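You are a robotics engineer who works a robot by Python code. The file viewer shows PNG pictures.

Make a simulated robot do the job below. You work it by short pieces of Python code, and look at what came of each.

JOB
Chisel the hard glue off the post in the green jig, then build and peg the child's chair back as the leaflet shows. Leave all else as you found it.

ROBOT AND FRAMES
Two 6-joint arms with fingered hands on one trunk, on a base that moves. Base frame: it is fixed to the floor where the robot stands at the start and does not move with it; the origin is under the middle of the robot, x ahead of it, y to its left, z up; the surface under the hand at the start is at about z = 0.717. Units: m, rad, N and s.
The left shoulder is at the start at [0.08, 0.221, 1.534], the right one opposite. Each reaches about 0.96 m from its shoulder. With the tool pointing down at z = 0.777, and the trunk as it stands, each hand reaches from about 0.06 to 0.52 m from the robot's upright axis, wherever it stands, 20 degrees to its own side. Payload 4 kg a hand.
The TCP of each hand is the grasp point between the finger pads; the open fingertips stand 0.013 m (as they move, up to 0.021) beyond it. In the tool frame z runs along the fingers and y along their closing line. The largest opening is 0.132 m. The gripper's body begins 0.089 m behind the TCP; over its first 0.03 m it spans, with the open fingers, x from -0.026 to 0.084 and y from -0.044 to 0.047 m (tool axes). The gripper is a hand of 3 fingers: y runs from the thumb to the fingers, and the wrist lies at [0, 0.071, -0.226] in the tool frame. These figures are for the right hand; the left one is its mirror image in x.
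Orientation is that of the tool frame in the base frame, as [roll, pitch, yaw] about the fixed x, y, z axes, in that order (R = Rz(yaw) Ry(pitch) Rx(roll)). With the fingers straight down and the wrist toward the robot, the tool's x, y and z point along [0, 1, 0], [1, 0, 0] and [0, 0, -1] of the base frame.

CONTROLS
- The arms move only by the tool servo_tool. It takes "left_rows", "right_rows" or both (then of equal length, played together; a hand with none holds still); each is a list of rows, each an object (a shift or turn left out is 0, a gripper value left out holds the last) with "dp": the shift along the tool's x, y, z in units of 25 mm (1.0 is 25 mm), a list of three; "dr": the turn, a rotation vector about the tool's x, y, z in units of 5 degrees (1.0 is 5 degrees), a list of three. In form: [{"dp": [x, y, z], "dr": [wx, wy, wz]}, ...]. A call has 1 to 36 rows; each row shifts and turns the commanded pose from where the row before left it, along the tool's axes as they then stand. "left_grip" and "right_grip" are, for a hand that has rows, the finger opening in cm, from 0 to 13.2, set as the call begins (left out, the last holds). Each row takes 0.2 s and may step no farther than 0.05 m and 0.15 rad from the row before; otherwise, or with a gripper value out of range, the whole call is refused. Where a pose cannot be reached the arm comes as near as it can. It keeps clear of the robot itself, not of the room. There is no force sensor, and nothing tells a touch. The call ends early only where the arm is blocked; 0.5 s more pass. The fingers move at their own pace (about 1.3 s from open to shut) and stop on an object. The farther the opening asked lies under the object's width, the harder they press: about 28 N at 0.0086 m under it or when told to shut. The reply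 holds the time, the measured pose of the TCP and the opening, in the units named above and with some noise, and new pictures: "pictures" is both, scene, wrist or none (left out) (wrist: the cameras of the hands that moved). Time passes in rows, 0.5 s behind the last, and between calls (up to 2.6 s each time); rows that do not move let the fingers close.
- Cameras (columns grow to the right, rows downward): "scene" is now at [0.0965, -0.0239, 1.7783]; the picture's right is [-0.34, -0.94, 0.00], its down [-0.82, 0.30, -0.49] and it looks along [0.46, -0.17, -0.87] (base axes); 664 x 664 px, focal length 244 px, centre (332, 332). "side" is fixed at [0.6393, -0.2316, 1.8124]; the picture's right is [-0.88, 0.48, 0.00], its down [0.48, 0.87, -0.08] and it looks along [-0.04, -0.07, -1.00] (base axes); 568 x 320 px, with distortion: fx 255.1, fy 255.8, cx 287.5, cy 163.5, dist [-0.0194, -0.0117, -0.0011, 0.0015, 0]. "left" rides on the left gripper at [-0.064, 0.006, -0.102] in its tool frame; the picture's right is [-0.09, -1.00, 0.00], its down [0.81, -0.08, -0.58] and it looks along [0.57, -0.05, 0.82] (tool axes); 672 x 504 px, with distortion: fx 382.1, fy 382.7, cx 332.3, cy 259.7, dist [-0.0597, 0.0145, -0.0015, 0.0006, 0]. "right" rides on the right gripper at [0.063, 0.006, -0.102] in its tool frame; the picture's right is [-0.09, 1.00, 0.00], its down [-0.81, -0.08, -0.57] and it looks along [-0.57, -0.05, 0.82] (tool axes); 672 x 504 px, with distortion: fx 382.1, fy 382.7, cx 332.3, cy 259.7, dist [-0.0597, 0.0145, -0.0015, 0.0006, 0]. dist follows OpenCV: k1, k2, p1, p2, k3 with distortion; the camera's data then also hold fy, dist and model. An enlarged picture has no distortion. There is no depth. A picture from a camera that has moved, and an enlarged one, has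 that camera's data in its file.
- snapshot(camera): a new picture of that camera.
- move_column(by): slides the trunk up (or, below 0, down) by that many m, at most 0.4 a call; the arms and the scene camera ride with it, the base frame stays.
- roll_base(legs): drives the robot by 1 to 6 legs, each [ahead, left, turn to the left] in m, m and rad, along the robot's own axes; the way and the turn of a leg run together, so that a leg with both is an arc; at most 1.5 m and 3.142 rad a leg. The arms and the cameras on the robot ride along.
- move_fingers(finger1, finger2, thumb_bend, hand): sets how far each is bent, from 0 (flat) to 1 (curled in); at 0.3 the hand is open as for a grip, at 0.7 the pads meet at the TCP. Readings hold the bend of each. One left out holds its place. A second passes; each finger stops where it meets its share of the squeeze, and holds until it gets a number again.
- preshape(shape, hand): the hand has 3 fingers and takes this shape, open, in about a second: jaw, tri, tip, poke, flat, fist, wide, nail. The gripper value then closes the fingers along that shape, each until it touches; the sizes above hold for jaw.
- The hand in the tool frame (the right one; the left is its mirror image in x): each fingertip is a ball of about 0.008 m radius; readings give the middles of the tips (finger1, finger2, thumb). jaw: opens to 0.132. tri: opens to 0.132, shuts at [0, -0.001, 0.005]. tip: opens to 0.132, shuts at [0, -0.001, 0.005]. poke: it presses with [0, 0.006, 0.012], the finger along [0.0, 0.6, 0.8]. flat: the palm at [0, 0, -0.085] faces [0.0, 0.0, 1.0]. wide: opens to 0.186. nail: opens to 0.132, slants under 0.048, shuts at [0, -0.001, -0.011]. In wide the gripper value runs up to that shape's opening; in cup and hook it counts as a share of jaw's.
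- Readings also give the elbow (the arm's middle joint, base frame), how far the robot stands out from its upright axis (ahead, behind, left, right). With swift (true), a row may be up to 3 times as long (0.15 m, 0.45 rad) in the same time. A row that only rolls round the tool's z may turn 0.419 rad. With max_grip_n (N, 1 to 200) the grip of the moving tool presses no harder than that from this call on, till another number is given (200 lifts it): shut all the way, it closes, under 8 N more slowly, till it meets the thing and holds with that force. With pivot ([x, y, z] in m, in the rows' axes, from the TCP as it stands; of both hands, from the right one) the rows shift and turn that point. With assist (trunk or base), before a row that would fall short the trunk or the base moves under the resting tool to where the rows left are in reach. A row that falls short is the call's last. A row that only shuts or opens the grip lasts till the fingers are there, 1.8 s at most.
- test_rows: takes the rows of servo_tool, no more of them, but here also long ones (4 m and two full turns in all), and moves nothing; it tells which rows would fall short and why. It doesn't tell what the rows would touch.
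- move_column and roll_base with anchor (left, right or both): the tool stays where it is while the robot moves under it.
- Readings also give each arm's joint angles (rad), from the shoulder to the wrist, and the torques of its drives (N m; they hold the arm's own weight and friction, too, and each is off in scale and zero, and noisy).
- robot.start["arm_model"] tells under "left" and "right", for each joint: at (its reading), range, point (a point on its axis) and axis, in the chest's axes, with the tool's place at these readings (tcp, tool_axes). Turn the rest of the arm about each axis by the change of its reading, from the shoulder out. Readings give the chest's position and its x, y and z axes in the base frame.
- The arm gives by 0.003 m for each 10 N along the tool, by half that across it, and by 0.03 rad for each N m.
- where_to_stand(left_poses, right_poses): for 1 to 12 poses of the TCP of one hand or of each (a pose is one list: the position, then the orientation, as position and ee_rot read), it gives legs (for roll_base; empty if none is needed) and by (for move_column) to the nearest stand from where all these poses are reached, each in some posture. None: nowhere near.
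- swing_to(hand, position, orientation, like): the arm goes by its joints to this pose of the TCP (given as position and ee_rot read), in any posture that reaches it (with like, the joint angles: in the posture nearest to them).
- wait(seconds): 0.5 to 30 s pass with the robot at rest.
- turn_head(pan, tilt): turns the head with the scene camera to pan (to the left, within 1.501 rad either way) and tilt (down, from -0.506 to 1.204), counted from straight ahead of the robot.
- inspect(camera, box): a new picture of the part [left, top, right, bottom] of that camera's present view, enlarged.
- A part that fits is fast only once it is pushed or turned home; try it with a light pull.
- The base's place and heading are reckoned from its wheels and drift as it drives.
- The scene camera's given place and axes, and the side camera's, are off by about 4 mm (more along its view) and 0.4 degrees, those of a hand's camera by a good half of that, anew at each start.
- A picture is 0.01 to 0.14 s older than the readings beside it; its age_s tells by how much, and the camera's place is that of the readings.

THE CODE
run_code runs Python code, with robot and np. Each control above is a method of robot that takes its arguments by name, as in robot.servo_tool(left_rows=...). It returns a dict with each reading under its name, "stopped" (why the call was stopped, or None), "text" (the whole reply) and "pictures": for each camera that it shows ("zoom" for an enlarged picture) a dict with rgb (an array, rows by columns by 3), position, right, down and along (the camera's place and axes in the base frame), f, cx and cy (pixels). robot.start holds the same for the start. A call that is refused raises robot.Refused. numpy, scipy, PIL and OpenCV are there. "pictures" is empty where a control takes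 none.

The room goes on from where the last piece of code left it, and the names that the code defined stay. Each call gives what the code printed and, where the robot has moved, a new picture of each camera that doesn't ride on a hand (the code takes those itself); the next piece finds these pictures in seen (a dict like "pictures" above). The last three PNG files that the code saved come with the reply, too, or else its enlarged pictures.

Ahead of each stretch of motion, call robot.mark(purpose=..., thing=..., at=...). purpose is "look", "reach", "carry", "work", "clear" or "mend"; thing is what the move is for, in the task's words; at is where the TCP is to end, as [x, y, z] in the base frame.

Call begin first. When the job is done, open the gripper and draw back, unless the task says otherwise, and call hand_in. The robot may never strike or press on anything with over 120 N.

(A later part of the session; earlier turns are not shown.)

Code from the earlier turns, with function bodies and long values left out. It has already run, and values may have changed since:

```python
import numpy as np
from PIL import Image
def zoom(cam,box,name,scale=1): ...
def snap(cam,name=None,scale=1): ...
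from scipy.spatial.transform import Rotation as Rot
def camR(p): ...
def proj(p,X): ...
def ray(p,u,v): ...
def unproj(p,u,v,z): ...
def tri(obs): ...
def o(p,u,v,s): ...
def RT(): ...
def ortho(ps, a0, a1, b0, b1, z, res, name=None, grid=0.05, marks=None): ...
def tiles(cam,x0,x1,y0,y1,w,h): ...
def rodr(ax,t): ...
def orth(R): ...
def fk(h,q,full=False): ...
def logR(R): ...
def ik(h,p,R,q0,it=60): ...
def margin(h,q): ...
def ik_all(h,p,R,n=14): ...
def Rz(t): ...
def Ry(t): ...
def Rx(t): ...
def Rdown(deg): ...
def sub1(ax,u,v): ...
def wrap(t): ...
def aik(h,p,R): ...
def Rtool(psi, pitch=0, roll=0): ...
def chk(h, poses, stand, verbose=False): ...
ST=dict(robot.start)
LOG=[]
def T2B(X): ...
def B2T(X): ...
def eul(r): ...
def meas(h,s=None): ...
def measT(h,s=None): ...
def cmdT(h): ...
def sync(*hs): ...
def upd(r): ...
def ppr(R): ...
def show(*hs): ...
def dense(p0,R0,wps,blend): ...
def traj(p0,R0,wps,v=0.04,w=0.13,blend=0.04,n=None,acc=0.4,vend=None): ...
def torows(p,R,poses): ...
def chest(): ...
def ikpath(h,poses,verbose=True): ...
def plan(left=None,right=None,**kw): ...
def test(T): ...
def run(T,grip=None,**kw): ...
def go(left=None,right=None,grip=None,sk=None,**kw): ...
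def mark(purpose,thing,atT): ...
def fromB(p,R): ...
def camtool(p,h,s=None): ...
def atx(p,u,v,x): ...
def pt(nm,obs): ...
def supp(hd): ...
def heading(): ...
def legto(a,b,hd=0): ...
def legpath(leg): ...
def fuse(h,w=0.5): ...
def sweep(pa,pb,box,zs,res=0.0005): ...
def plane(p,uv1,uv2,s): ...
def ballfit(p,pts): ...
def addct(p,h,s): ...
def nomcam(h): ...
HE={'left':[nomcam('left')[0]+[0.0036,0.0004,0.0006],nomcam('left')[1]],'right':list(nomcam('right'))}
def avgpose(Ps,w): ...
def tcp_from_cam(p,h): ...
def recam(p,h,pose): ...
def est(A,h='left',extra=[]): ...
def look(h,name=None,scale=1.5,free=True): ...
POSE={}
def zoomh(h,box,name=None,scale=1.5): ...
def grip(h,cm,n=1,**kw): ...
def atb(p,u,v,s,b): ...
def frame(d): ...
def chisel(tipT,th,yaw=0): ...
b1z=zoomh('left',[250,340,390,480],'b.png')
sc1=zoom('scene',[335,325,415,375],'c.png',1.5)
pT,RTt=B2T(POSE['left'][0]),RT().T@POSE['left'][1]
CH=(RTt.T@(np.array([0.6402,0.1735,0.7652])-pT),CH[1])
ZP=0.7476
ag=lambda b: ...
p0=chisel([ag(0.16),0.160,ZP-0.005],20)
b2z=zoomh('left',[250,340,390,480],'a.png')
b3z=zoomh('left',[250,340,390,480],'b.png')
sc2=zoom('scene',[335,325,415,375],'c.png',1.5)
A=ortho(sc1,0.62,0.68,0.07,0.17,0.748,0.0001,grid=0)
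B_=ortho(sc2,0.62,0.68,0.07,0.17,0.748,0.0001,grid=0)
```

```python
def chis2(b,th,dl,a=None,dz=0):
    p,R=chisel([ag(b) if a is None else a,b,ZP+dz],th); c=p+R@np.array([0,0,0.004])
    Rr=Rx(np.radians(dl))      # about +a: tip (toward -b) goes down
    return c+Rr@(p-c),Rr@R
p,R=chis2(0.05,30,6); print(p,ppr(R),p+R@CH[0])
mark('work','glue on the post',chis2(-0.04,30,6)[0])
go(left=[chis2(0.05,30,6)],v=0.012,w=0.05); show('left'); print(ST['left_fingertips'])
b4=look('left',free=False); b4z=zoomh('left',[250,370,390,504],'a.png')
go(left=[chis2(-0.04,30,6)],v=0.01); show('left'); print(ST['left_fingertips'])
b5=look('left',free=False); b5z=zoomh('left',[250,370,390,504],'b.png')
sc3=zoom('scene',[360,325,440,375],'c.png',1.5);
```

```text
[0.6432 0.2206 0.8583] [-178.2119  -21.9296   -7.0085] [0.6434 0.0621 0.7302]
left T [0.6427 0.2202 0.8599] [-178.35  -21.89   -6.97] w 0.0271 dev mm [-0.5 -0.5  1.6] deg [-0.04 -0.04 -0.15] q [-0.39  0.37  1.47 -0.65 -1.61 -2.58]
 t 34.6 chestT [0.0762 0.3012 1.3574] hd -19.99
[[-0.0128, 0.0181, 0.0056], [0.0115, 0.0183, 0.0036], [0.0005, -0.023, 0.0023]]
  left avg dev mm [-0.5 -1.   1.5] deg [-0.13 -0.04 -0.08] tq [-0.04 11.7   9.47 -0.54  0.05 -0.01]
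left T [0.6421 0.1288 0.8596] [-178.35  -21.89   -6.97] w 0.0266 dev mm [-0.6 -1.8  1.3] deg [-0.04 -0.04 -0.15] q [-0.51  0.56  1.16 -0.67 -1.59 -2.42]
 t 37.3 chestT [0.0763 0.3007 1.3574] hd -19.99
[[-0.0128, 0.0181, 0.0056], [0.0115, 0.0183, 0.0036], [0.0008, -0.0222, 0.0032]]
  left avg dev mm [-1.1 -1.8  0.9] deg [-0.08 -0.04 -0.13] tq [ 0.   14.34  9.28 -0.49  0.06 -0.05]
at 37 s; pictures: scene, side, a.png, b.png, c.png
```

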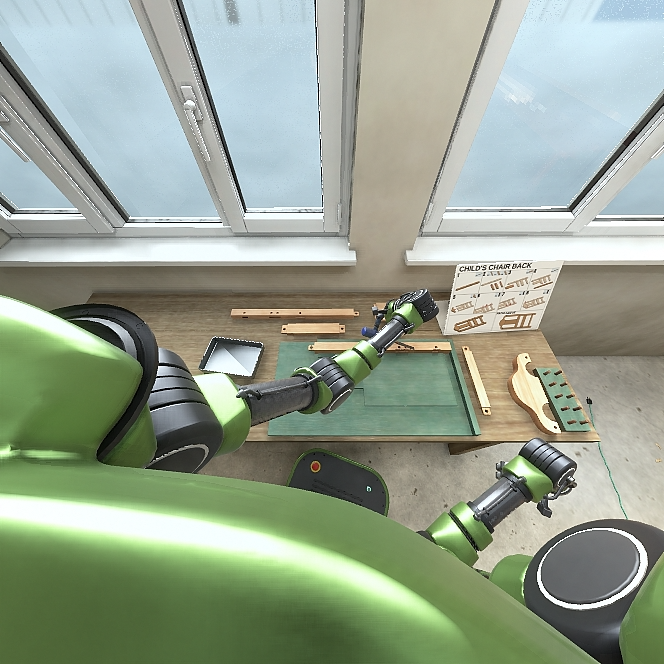

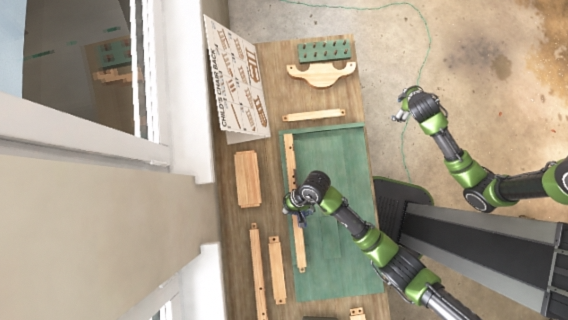

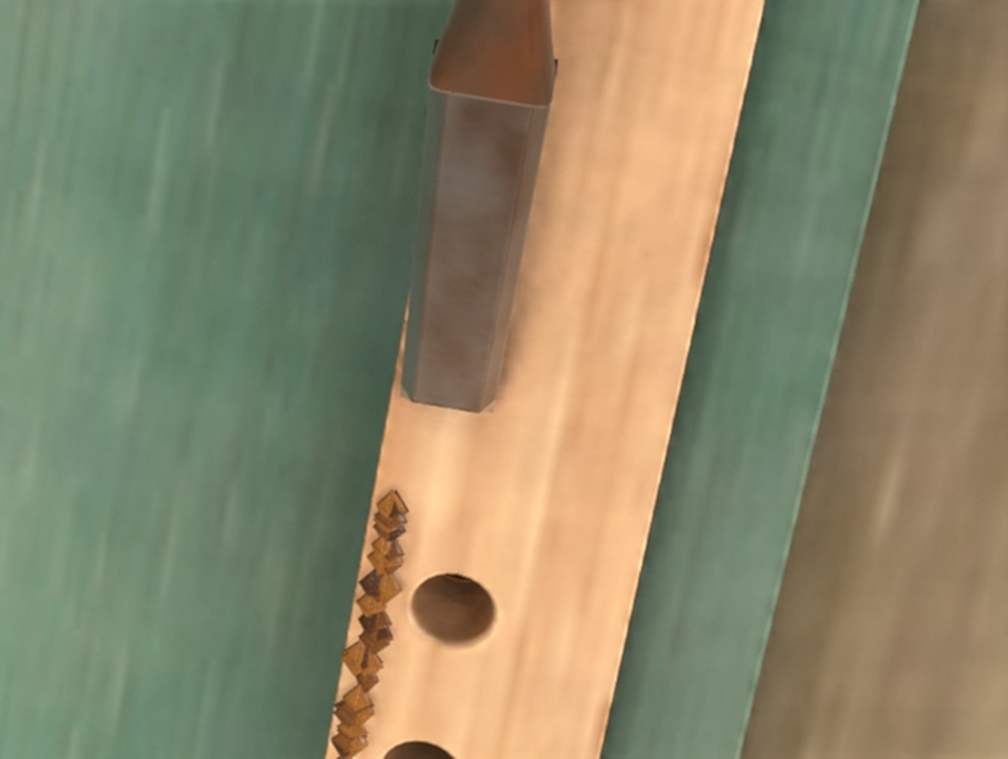

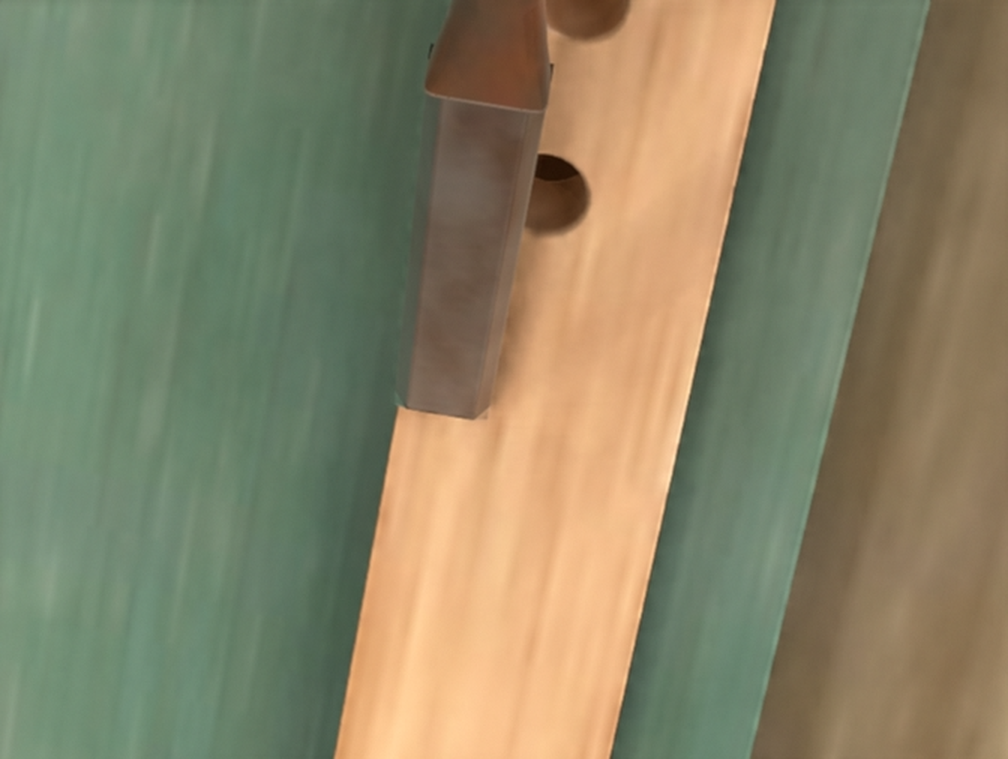

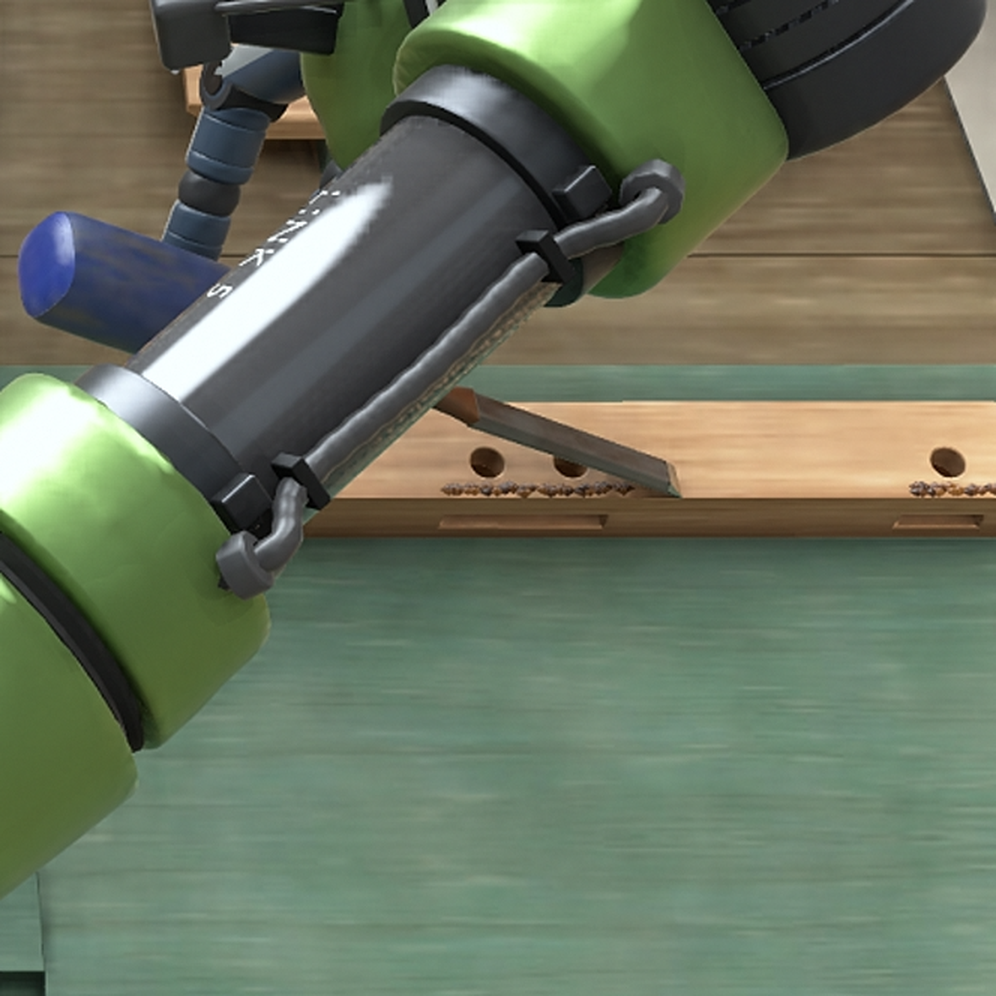

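```python
stand=(0.0765,0.301,-20.3,1.357)
PK=np.array([0,0.006,0.012]); FD=np.array([0,0.6,0.8])
res=[]
for psi in range(120,241,10):
  for pitch in (-10,-20,-30):
    for roll in (15,25,35):
      R=Rtool(psi,pitch,roll); ball=PK-0.008*FD
      poses=[(np.array([0.643,b+0.035,z])-R@ball,R) for b,z in ((0.165,0.80),(0.165,0.775),(0.08,0.775),(0,0.775),(-0.08,0.775),(-0.16,0.775))]
      m,qs=chk('right',poses,stand)
      if m>0 and np.abs(np.diff(np.array(qs),axis=0)).max()<0.8:
          wr=poses[1][0]+R@np.array([0,0.071,-0.226])
          res.append((round(float(m),2),psi,pitch,roll,np.round(wr,2).tolist(),np.round(R@FD,2).tolist()))
res.sort(reverse=True)
for r_ in res[:25]: print(r_)
```

```text
(0.59, 130, -10, 15, [0.53, 0.27, 0.98], [-0.12, 0.39, -0.91])
(0.59, 120, -20, 15, [0.52, 0.28, 0.97], [0.09, 0.48, -0.87])
(0.58, 120, -10, 15, [0.55, 0.29, 0.98], [-0.05, 0.4, -0.91])
(0.57, 120, -20, 25, [0.51, 0.31, 0.94], [0.19, 0.35, -0.92])
(0.55, 120, -10, 25, [0.54, 0.32, 0.95], [0.04, 0.26, -0.96])
(0.55, 120, -30, 35, [0.48, 0.33, 0.9], [0.42, 0.28, -0.87])
(0.5, 130, -10, 25, [0.52, 0.3, 0.95], [-0.0, 0.27, -0.96])
(0.49, 140, -10, 15, [0.52, 0.25, 0.98], [-0.18, 0.36, -0.91])
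(0.48, 130, -10, 35, [0.5, 0.33, 0.92], [0.11, 0.14, -0.98])
(0.48, 120, -20, 35, [0.5, 0.34, 0.92], [0.28, 0.2, -0.94])
(0.47, 210, -10, 25, [0.52, 0.09, 0.95], [-0.26, 0.04, -0.96])
(0.47, 130, -20, 15, [0.51, 0.25, 0.97], [0.0, 0.49, -0.87])
(0.45, 120, -30, 25, [0.48, 0.29, 0.93], [0.32, 0.42, -0.85])
(0.44, 120, -30, 15, [0.49, 0.26, 0.95], [0.22, 0.55, -0.8])
(0.41, 210, -10, 15, [0.55, 0.11, 0.98], [-0.4, -0.05, -0.91])
(0.4, 140, -20, 15, [0.5, 0.23, 0.97], [-0.08, 0.48, -0.87])
(0.39, 130, -20, 35, [0.48, 0.31, 0.92], [0.24, 0.24, -0.94])
(0.38, 130, -20, 25, [0.49, 0.28, 0.94], [0.12, 0.37, -0.92])
(0.36, 120, -10, 35, [0.53, 0.35, 0.92], [0.13, 0.12, -0.98])
(0.35, 210, -10, 35, [0.49, 0.08, 0.92], [-0.12, 0.13, -0.98])
(0.34, 140, -10, 25, [0.5, 0.28, 0.95], [-0.05, 0.26, -0.96])
(0.33, 200, -20, 25, [0.51, 0.09, 0.94], [-0.31, 0.24, -0.92])
(0.33, 130, -30, 15, [0.48, 0.23, 0.95], [0.12, 0.58, -0.8])
(0.31, 140, -30, 15, [0.48, 0.2, 0.95], [0.01, 0.59, -0.8])
(0.3, 220, -10, 15, [0.57, 0.09, 0.98], [-0.39, -0.12, -0.91])
at 37 s; pictures: none, as the robot has not moved
```

```python
GC=np.array([0,-0.001,0.004]); LCH=np.linalg.norm(CH[0]-GC); CH0=(CH[0].copy(),CH[1].copy())
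def tool_ray(p,u,v,s):
    pt_,Rt=p['tcp']; return Rt.T@(p['position']-pt_),Rt.T@ray(*o(p,u,v,s))
def chfit(p,u,v,s=1.5):
    c,d=tool_ray(p,u,v,s); e=c-GC; t=-e@d+np.sqrt((e@d)**2-e@e+LCH**2); X=c+t*d
    a_,b_=(CH0[0]-GC)/LCH,(X-GC)/LCH; ax=np.cross(a_,b_); Rr=Rot.from_rotvec(ax/np.linalg.norm(ax)*np.arcsin(np.linalg.norm(ax))).as_matrix()
    return X,Rr@CH0[1],np.degrees(logR(Rr))
print(chfit(b1z,460,409)[::2],chfit(b2z,458,445)[::2],chfit(b3z,458,435)[::2],chfit(b4z,447,407)[::2])
X,Rc_,rv=chfit(b5z,441,412); print(X,rv, B2T(b5z['tcp'][0]+b5z['tcp'][1]@X))
CH=(X,Rc_)
RP=Rtool(140,-30,15); BALL=PK-0.008*FD; print(RP)
def blade_pt(tipT,th,s):
    d=np.array([0,np.cos(np.radians(th)),np.sin(np.radians(th))]); n=np.array([0,-np.sin(np.radians(th)),np.cos(np.radians(th))])
    return np.array(tipT)+d*s+n*0.004,n
def presser(b,th,s,gap,a=None):
    q,n=blade_pt([ag(b) if a is None else a,b,ZP],th,s); return q+n*(0.008+gap)-RP@BALL,RP
Lh=chisel([ag(0.165),0.165,ZP+0.003],25); Rh=presser(0.165,25,0.04,0.035)
print(Lh[0],ppr(Lh[1]),Rh[0])
sync('right')
WL=[chisel([ag(-0.03),-0.025,ZP+0.02],28),chisel([ag(0.15),0.15,ZP+0.02],25),Lh]
WR=[([0.24,-0.2,0.86],Rtool(80,0,0)),([0.5,-0.02,0.87],Rtool(125,-20,10)),Rh]
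T=plan(left=WL,right=WR,blend=0.06); test(T)
def caps(h,p,R,q):
    pc,Rc=chest(); _,_,P,A=fk(h,q,True); P=pc+P@Rc.T; sx=-1 if h=='left' else 1
    return [(P[2],P[4],0.05),(P[4],p+R@[0,0.01,-0.14],0.05),(p+R@[0,0,-0.14],p+R@[0,0,-0.04],0.045),(p+R@[0.04*sx,0,-0.14],p+R@[0.07*sx,0.006,-0.105],0.018)]
def clearance(T):
    ql=ikpath('left',T['left'],False); qr=ikpath('right',T['right'],False); out=[]
    u=np.linspace(0,1,10)[:,None]
    for i in range(len(ql)):
        out.append(min(np.linalg.norm((a0+(a1-a0)*u)[:,None]-(b0+(b1_-b0)*u)[None],axis=2).min()-ra-rb for a0,a1,ra in caps('left',*T['left'][i],ql[i]) for b0,b1_,rb in caps('right',*T['right'][i],qr[i])))
    return np.round(out,3)
print(clearance(T))
```

```text
(array([ 0.1948, -0.0025,  0.0597]), array([-0.0016,  0.0199,  0.0061])) (array([ 0.1961, -0.0026,  0.0551]), array([0.0097, 1.3749, 0.0049])) (array([ 0.1958, -0.0025,  0.0564]), array([0.0006, 1.0016, 0.026 ])) (array([ 0.1991, -0.0021,  0.0415]), array([0.0026, 5.301 , 0.1397]))
[ 0.1993 -0.0014  0.0409] [-0.0531  5.4829  0.3393] [ 0.643  -0.041   0.7472]
[[-0.5567 -0.6568  0.5087]
 [-0.6634  0.72    0.2036]
 [-0.5    -0.2241 -0.8365]]
[0.6437 0.3447 0.846 ] [-178.6885  -16.4157   -7.3923] [0.6419 0.1794 0.8121]
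   left 18 rows; margins [1.37 1.31 0.81 2.2  0.39 0.22] elbow min 1.18 jump 0.07 end [-0.14  0.15  1.75 -0.49 -1.51 -2.78]
   right 18 rows; margins [1.23 0.86 0.3  2.12 0.52 0.7 ] elbow min 1.55 jump 0.11 end [-0.63  0.12  1.55 -0.74 -0.87 -1.64]
  test: every row is in reach
left fingertips at the last pose, as now bent (base frame): [[0.714, 0.087, 0.847], [0.706, 0.065, 0.841], [0.748, 0.062, 0.841]]
right fingertips at the last pose, as now bent (base frame): [[0.644, -0.053, 0.795], [0.663, -0.044, 0.807], [0.678, -0.119, 0.819]]
[0.293 0.295 0.297 0.277 0.259 0.241 0.224 0.209 0.194 0.18  0.164 0.146 0.128 0.111 0.095 0.079 0.064 0.057]
at 37 s; pictures: scene, side
```

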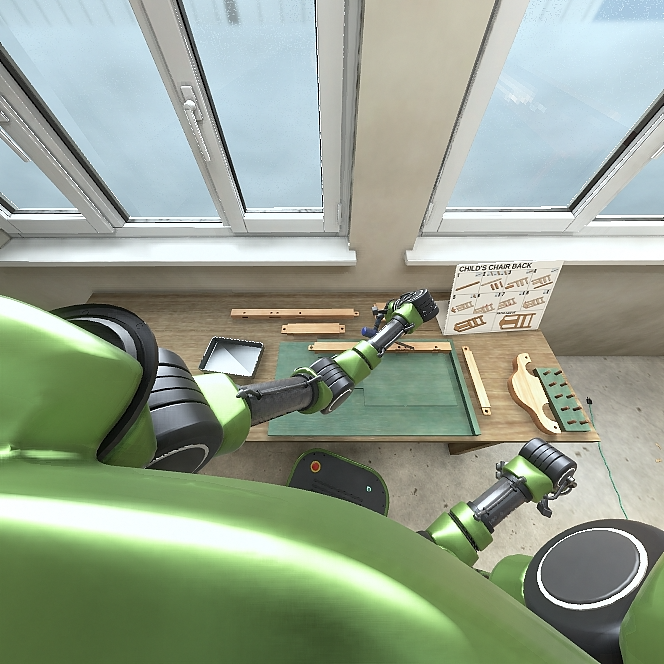

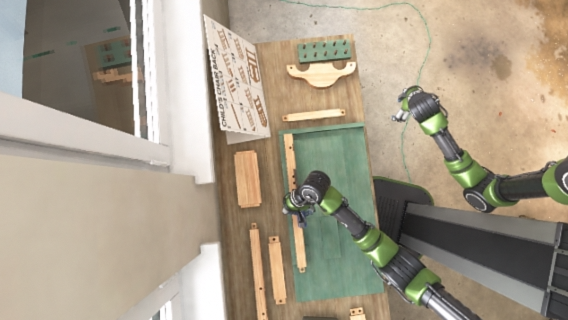

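```python
mark('reach','chisel blade',Rh[0])
upd(robot.preshape(shape='poke',hand='right')); fuse('right'); print(ST['right_fingertips'],ST['right_bend'])
T=plan(left=WL,right=WR,blend=0.06,acc=0.3)
run(T); show()
l1=look('left',free=False); l1z=zoomh('left',[230,340,410,504],'a.png')
r1=look('right','b.png')
zoom('side',[250,170,370,290],'c.png',2);
```

```text
[[0.0117, 0.0144, -0.0207], [-0.0126, 0.0129, -0.0198], [-0.0004, 0.0259, -0.0116]] [0.74, 0.74, 0.71]
left T [0.644  0.3435 0.8464] [-178.75  -16.33   -7.31] w 0.027 dev mm [ 0.3 -1.2  0.4] deg [-0.08 -0.08 -0.08] q [-0.14  0.15  1.76 -0.5  -1.51 -2.78]
right T [0.6441 0.1817 0.8121] [139.71 -29.97  14.87] w 0.0001 dev mm [2.3 2.3 0. ] deg [ 0.04  0.11 -0.22] q [-0.64  0.11  1.57 -0.74 -0.88 -1.64]
 t 44.0 chestT [0.0781 0.3015 1.3568] hd -19.99
  left avg dev mm [ 0.6 -0.9  0.1] deg [-0.08 -0.07 -0.09] tq [-1.    9.45 10.29 -0.53  0.11  0.03]
  right avg dev mm [1.8 1.7 0.3] deg [ 0.04  0.12 -0.19] tq [ 0.99 11.2   8.83 -0.26  0.6   0.09]
at 44 s; pictures: scene, side, a.png, b.png, c.png
```

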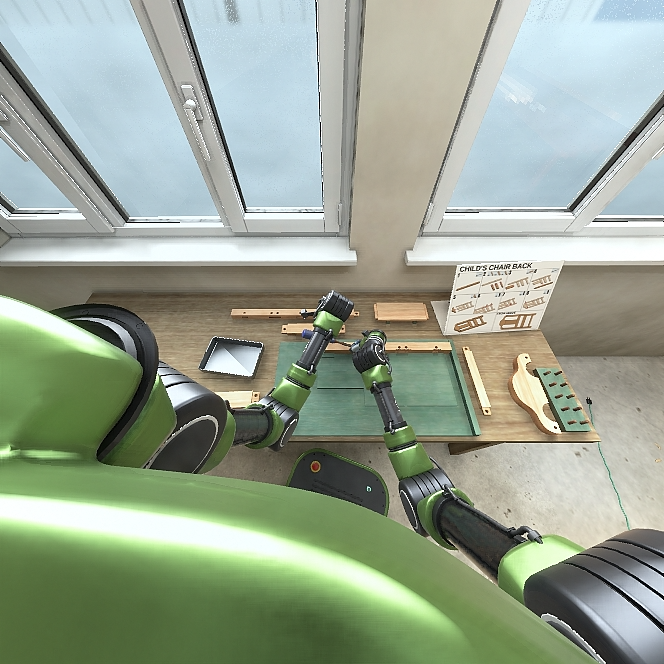

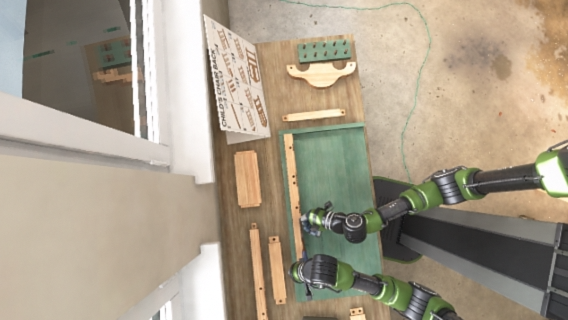

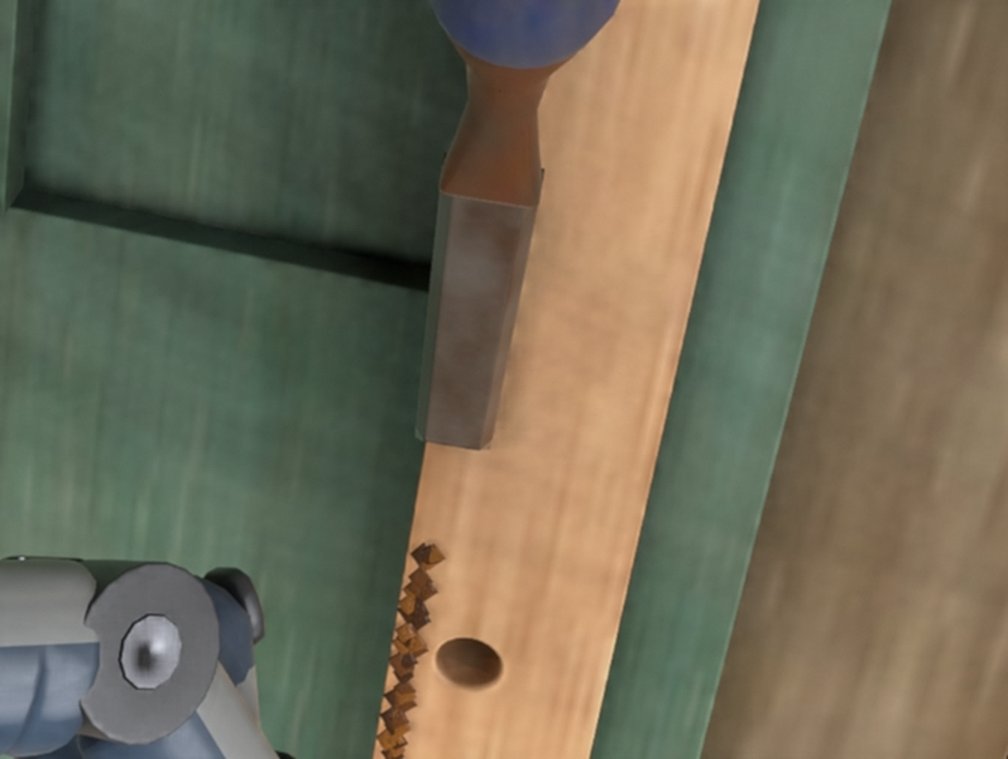

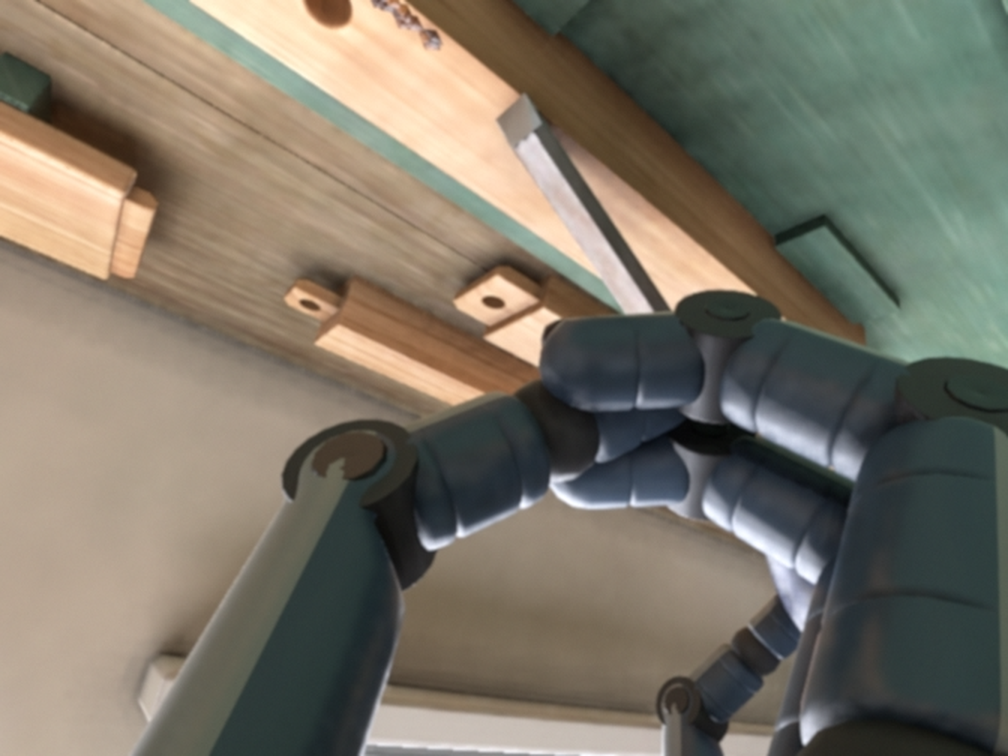

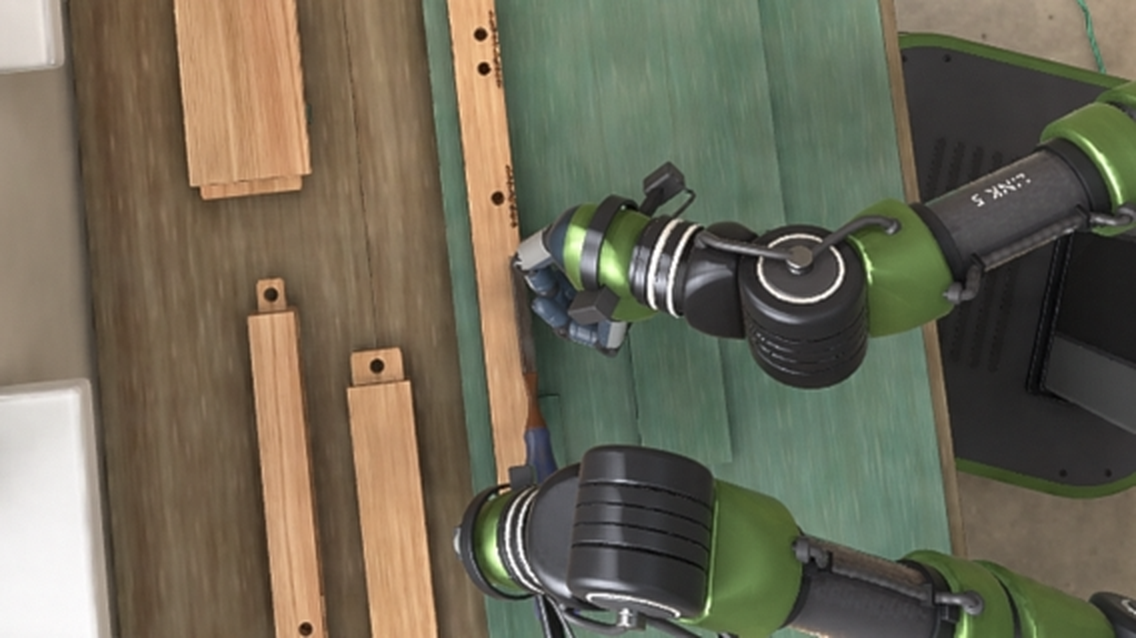

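```python
print(ST['right_fingertips'],ST['right_bend'],ST['right_shape'],ST['right_width'])
print(LOG[-2]['text'])
r1z=zoomh('right',[250,140,600,400],'a.png')
ct=camtool(r1,'right',{'right_position':POSE['right'][0],'right_ee_rot':Rot.from_matrix(POSE['right'][1]).as_euler('xyz')})
for t in ST['right_fingertips']+[PK]: print(proj(r1z,POSE['right'][0]+POSE['right'][1]@np.array(t))*1.5)
zoomh('left',[130,380,400,504],'b.png');
```

```text
[[0.0123, 0.0136, -0.0205], [-0.0125, 0.0139, -0.0213], [0.0003, 0.0263, -0.0137]] [0.74, 0.74, 0.76] poke 0.0001
t: 38.9
left_position: [0.6421, -0.1293, 0.8594]
left_ee_rot: [3.02, 0.382, -1.939]
left_width: 0.0266
left_shape: jaw
left_bend: [0.64, 0.65, 0.61]
left_fingertips: [[-0.0128, 0.0181, 0.0056], [0.0115, 0.0183, 0.0036], [0.0008, -0.0222, 0.0032]]
left_joint angles: [-0.511, 0.562, 0.0, 1.164, -0.67, -1.593, -2.421]
left_joint torques: [-0.3, 14.7, 0.67, 9.53, -0.62, -0.03, -0.12]
left_elbow: [0.4667, 0.137, 1.0619]
right_position: [0.0891, -0.2897, 0.7909]
right_ee_rot: [3.14, 0.002, 2.388]
right_width: 0.0001
right_shape: poke
right_bend: [0.74, 0.74, 0.71]
right_fingertips: [[0.0117, 0.0144, -0.0207], [-0.0126, 0.0129, -0.0198], [-0.0004, 0.0259, -0.0116]]
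right_joint angles: [0.66, -0.284, 0.0, 2.058, -0.548, -1.337, -2.218]
right_joint torques: [0.57, 3.61, -1.06, 8.26, -0.38, 0.44, 0.05]
right_elbow: [0.0826, 0.1018, 0.9879]
trunk travel left (down, up): [-0.608, 0.232]
robot x, y, heading: [0.1879, 0.2531, -0.746]
stands out: [0.674, 0.29, 0.317, 0.507]
chest position: [0.1867, 0.2478, 1.3574]
chest axes: [[0.73, -0.6834, -0.002], [0.6834, 0.73, 0.0009], [0.0009, -0.002, 1.0]]
head pan, tilt: [0.351, 1.0]
[368.326  273.4384]
[377.2575 484.995 ]
[490.7485 330.2551]
[279.7268 226.0791]
at 44 s; pictures: a.png, b.png
```

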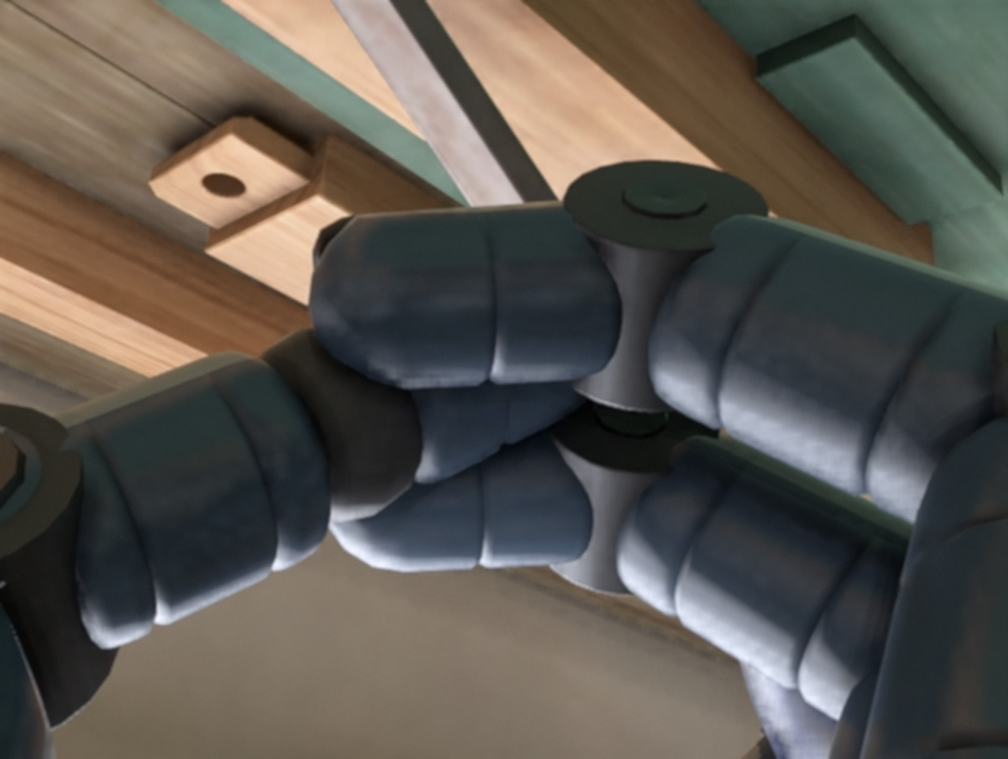

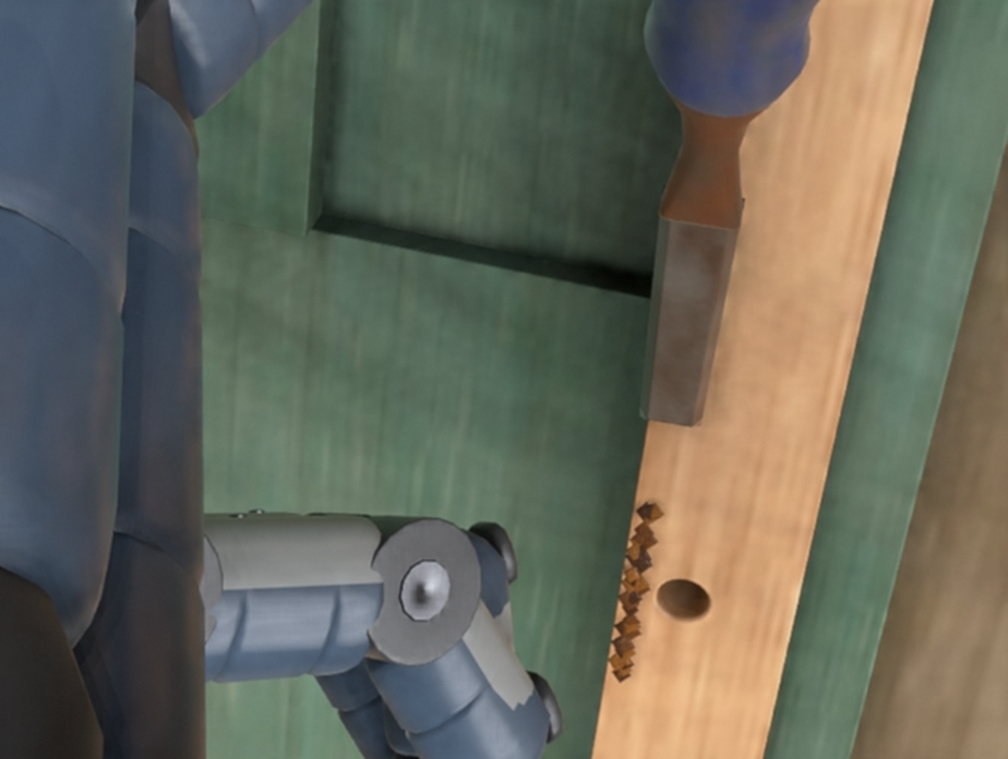

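```python
mark('mend','chisel blade',cmdT('right')[0])
upd(robot.move_fingers(finger1=0.4,finger2=0.4,thumb_bend=0.66,hand='right')); print(ST['right_fingertips'],ST['right_bend'],ST['right_shape']); show()
r2=look('right','a.png'); l2=look('left',free=False); l2z=zoomh('left',[180,340,400,504],'b.png')
```

```text
[[0.0121, 0.0122, -0.0149], [-0.0116, 0.012, -0.0149], [0.0002, 0.019, -0.0109]] [0.74, 0.74, 0.82] fingers
left T [0.644  0.3434 0.8464] [-178.75  -16.33   -7.31] w 0.027 dev mm [ 0.3 -1.3  0.4] deg [-0.08 -0.08 -0.08] q [-0.14  0.15  1.76 -0.5  -1.51 -2.78]
right T [0.6441 0.1816 0.8121] [139.71 -29.97  14.87] w 0.0001 dev mm [2.2 2.2 0. ] deg [ 0.04  0.11 -0.22] q [-0.64  0.11  1.57 -0.74 -0.88 -1.64]
 t 44.9 chestT [0.0781 0.3015 1.3568] hd -19.99
  right avg dev mm [1.9 1.7 0.3] deg [ 0.05  0.12 -0.21] tq [ 0.72 11.6   8.67 -0.34  0.69  0.12]
  left avg dev mm [ 0.6 -1.1  0.1] deg [-0.07 -0.07 -0.09] tq [-0.04  9.25 10.04 -0.45  0.15 -0.01]
at 45 s; pictures: scene, side, a.png, b.png
```

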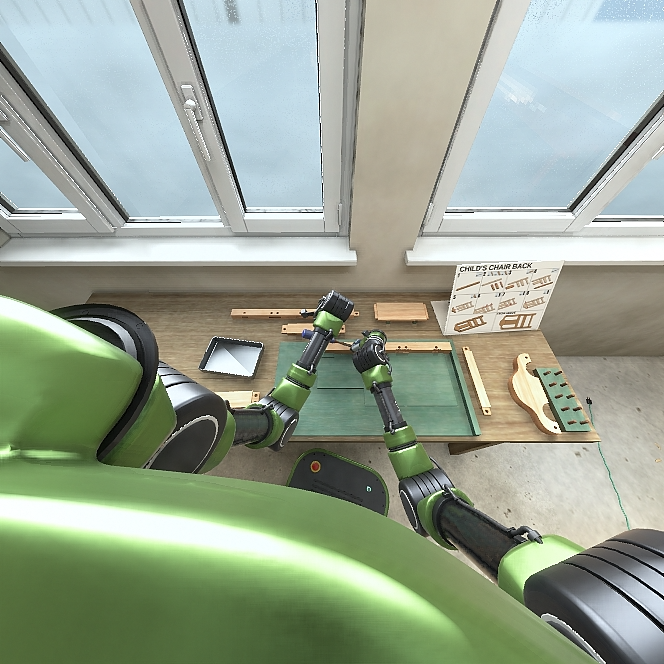

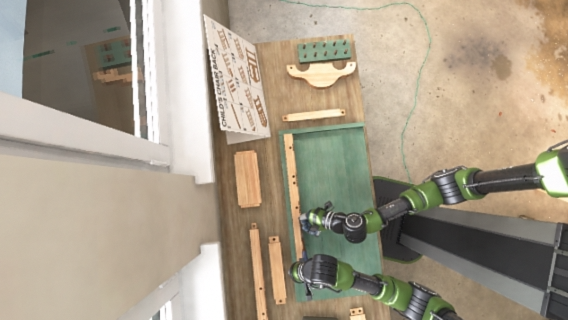

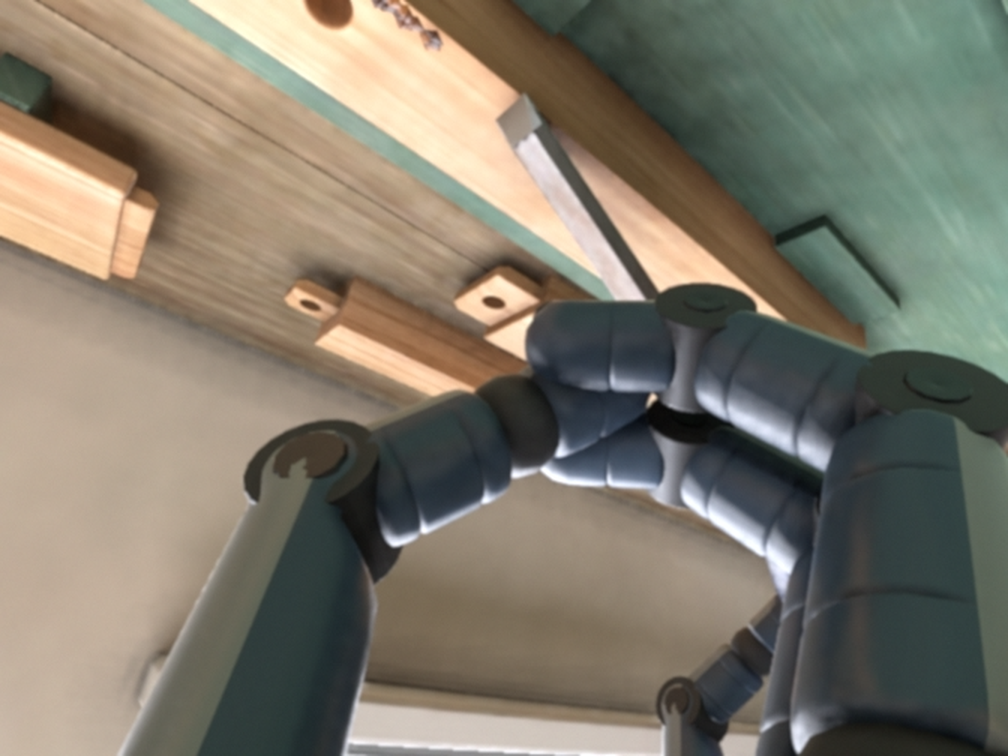

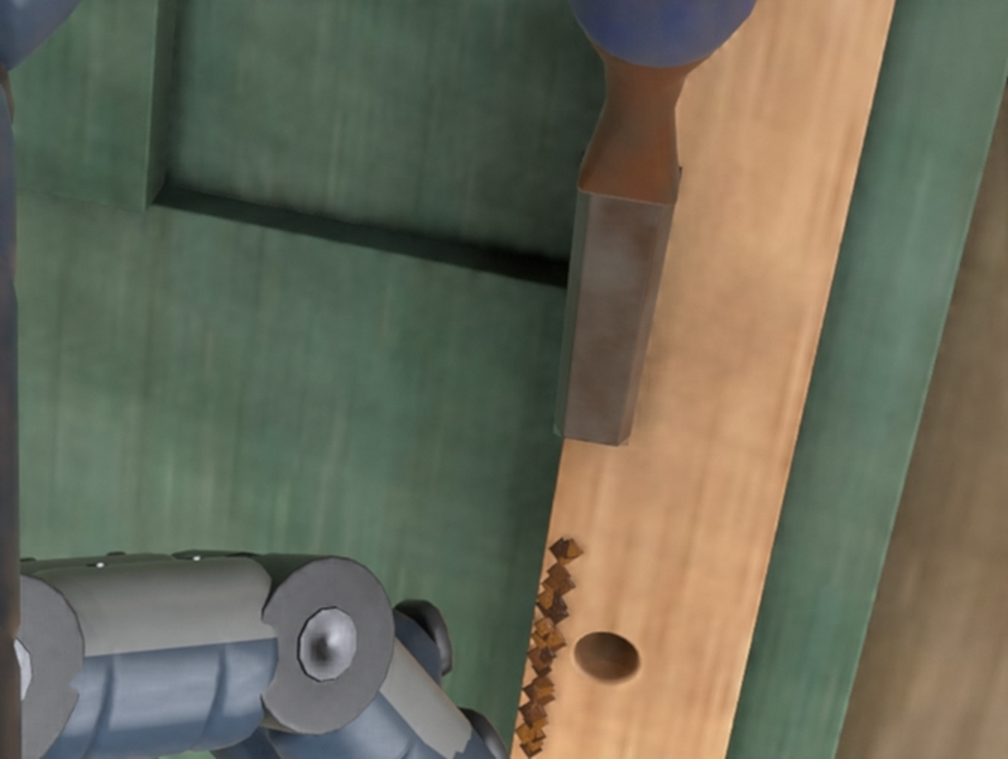

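```python
upd(robot.preshape(shape='jaw',hand='right')); print(ST['right_fingertips'],ST['right_bend'],ST['right_shape']); show()
r2=look('right','a.png'); l2=look('left',free=False); l2z=zoomh('left',[180,340,400,504],'b.png')
```

```text
[[0.0124, 0.0713, 0.0053], [-0.0119, 0.0723, 0.0049], [-0.0008, -0.0737, 0.0052]] [0.31, 0.31, 0.3] jaw
left T [0.644  0.3434 0.8464] [-178.75  -16.33   -7.31] w 0.027 dev mm [ 0.3 -1.3  0.4] deg [-0.08 -0.08 -0.08] q [-0.14  0.15  1.76 -0.5  -1.51 -2.78]
right T [0.6441 0.1816 0.8121] [139.71 -29.97  14.87] w 0.1299 dev mm [2.2 2.2 0. ] deg [ 0.04  0.11 -0.22] q [-0.64  0.11  1.57 -0.74 -0.88 -1.64]
 t 45.8 chestT [0.0781 0.3015 1.3568] hd -19.99
  right avg dev mm [1.9 1.8 0.3] deg [ 0.05  0.11 -0.21] tq [ 0.55 11.42  8.69 -0.37  0.68  0.13]
  left avg dev mm [ 0.6 -1.1  0.2] deg [-0.08 -0.07 -0.09] tq [-0.37  9.67 10.09 -0.42  0.17 -0.05]
at 46 s; pictures: scene, side, a.png, b.png
```

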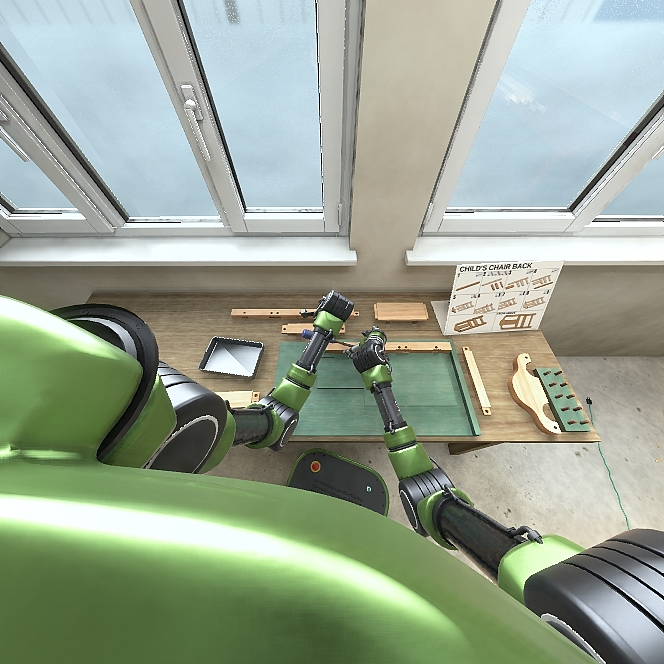

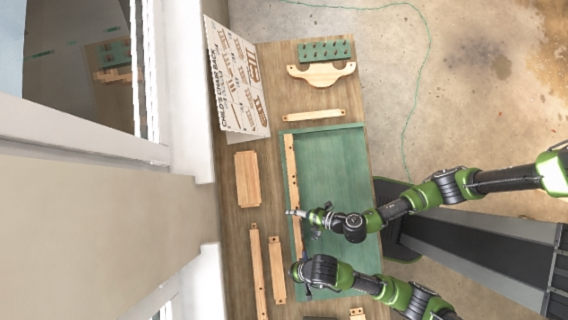

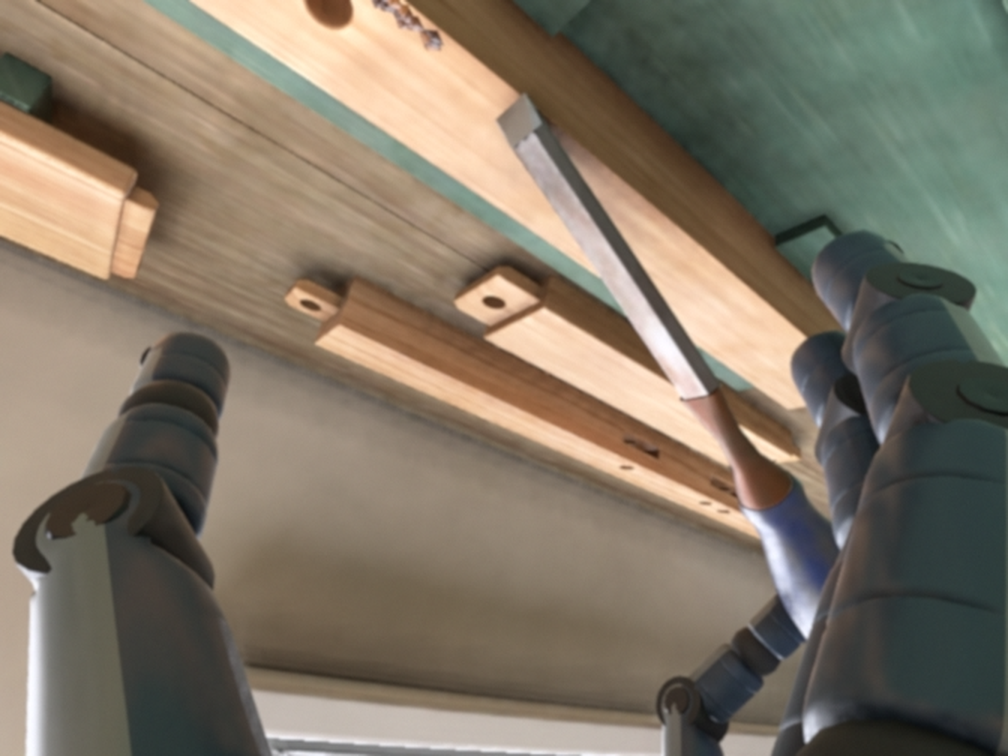

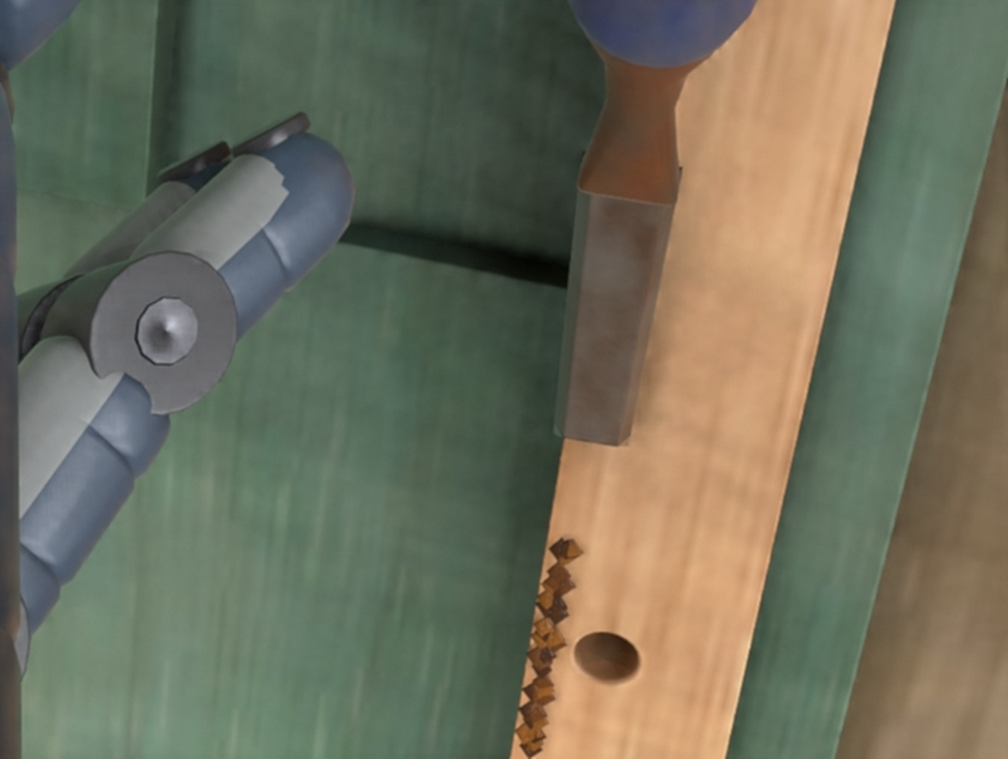

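```python
Zs=[zoomh('right',[525,140,615,210],'a.png',1),zoomh('right',[505,205,595,275],'b.png',1),zoomh('right',[80,205,170,275],'c.png',1)]
print(ST['right_fingertips'])
```

```text
[[0.0124, 0.0713, 0.0053], [-0.0119, 0.0723, 0.0049], [-0.0008, -0.0737, 0.0052]]
at 46 s; pictures: a.png, b.png, c.png
```

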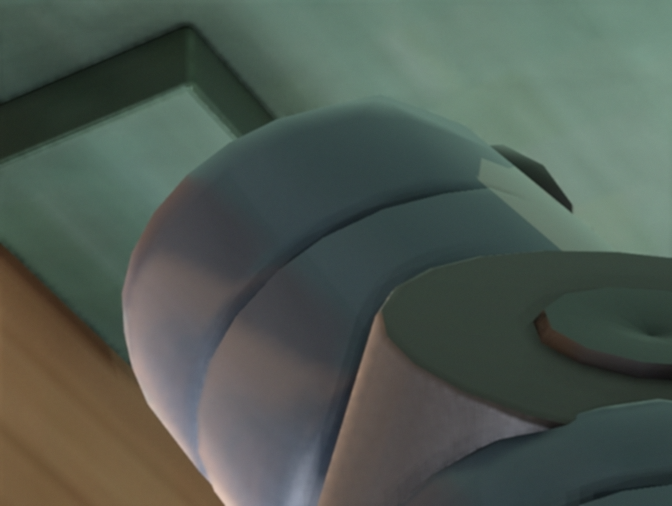

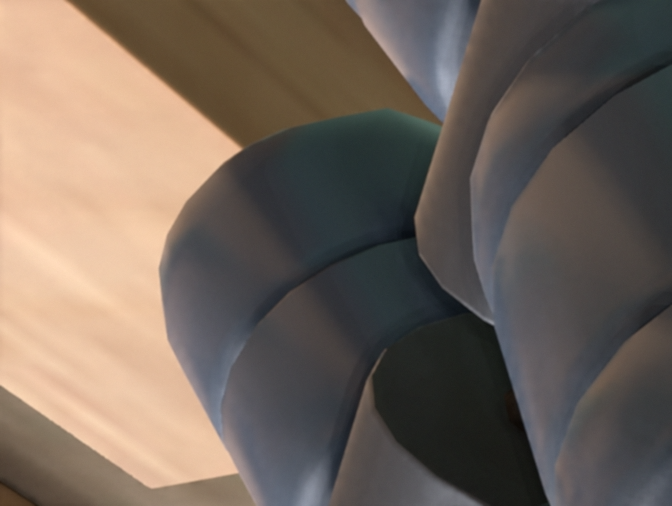

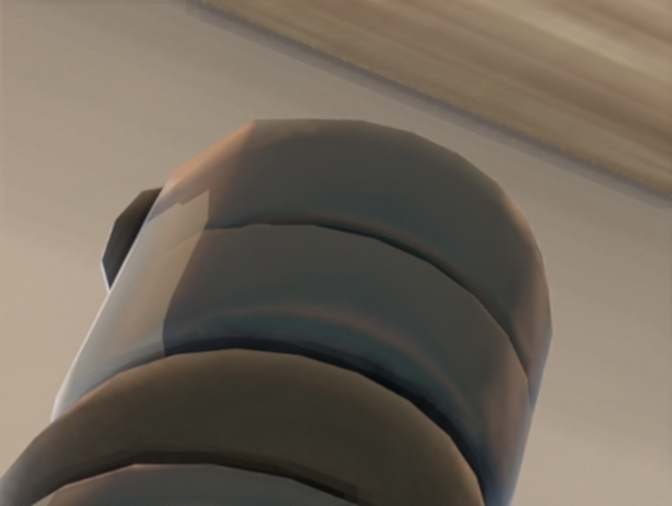

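```python
PT=[[(375,96),(280,118),(225,145),(165,202),(135,248),(122,300),(128,355),(148,402)],[(385,109),(300,126),(243,150),(188,200),(161,262),(167,340)],[(252,119),(360,121),(415,133),(465,157),(505,190),(535,238),(548,285),(551,335)]]
pt_,Rt=POSE['right']; tips=np.array(ST['right_fingertips'])
for z_,pts,tp in zip(Zs,PT,tips):
    d,al=ballfit(z_,pts); d=Rt.T@d; c=Rt.T@(z_['position']-pt_); t=(tp-c)@d
    print('radius',t*np.sin(al),'seen - model',c+t*d-tp)
print(HE['right'][0],nomcam('right')[0],nomcam('left')[0])
r2z=zoomh('right',[190,0,530,300],'a.png')
```

```text
radius 0.008178039690227628 seen - model [-0.0016  0.0023 -0.0023]
radius 0.008436554275951849 seen - model [-0.0007  0.0016 -0.0015]
radius 0.009657397085970729 seen - model [-0.0009  0.0015  0.0006]
[ 0.0627  0.0062 -0.1024] [ 0.0635  0.0058 -0.1033] [-0.0637  0.0059 -0.1019]
at 46 s; pictures: a.png
```

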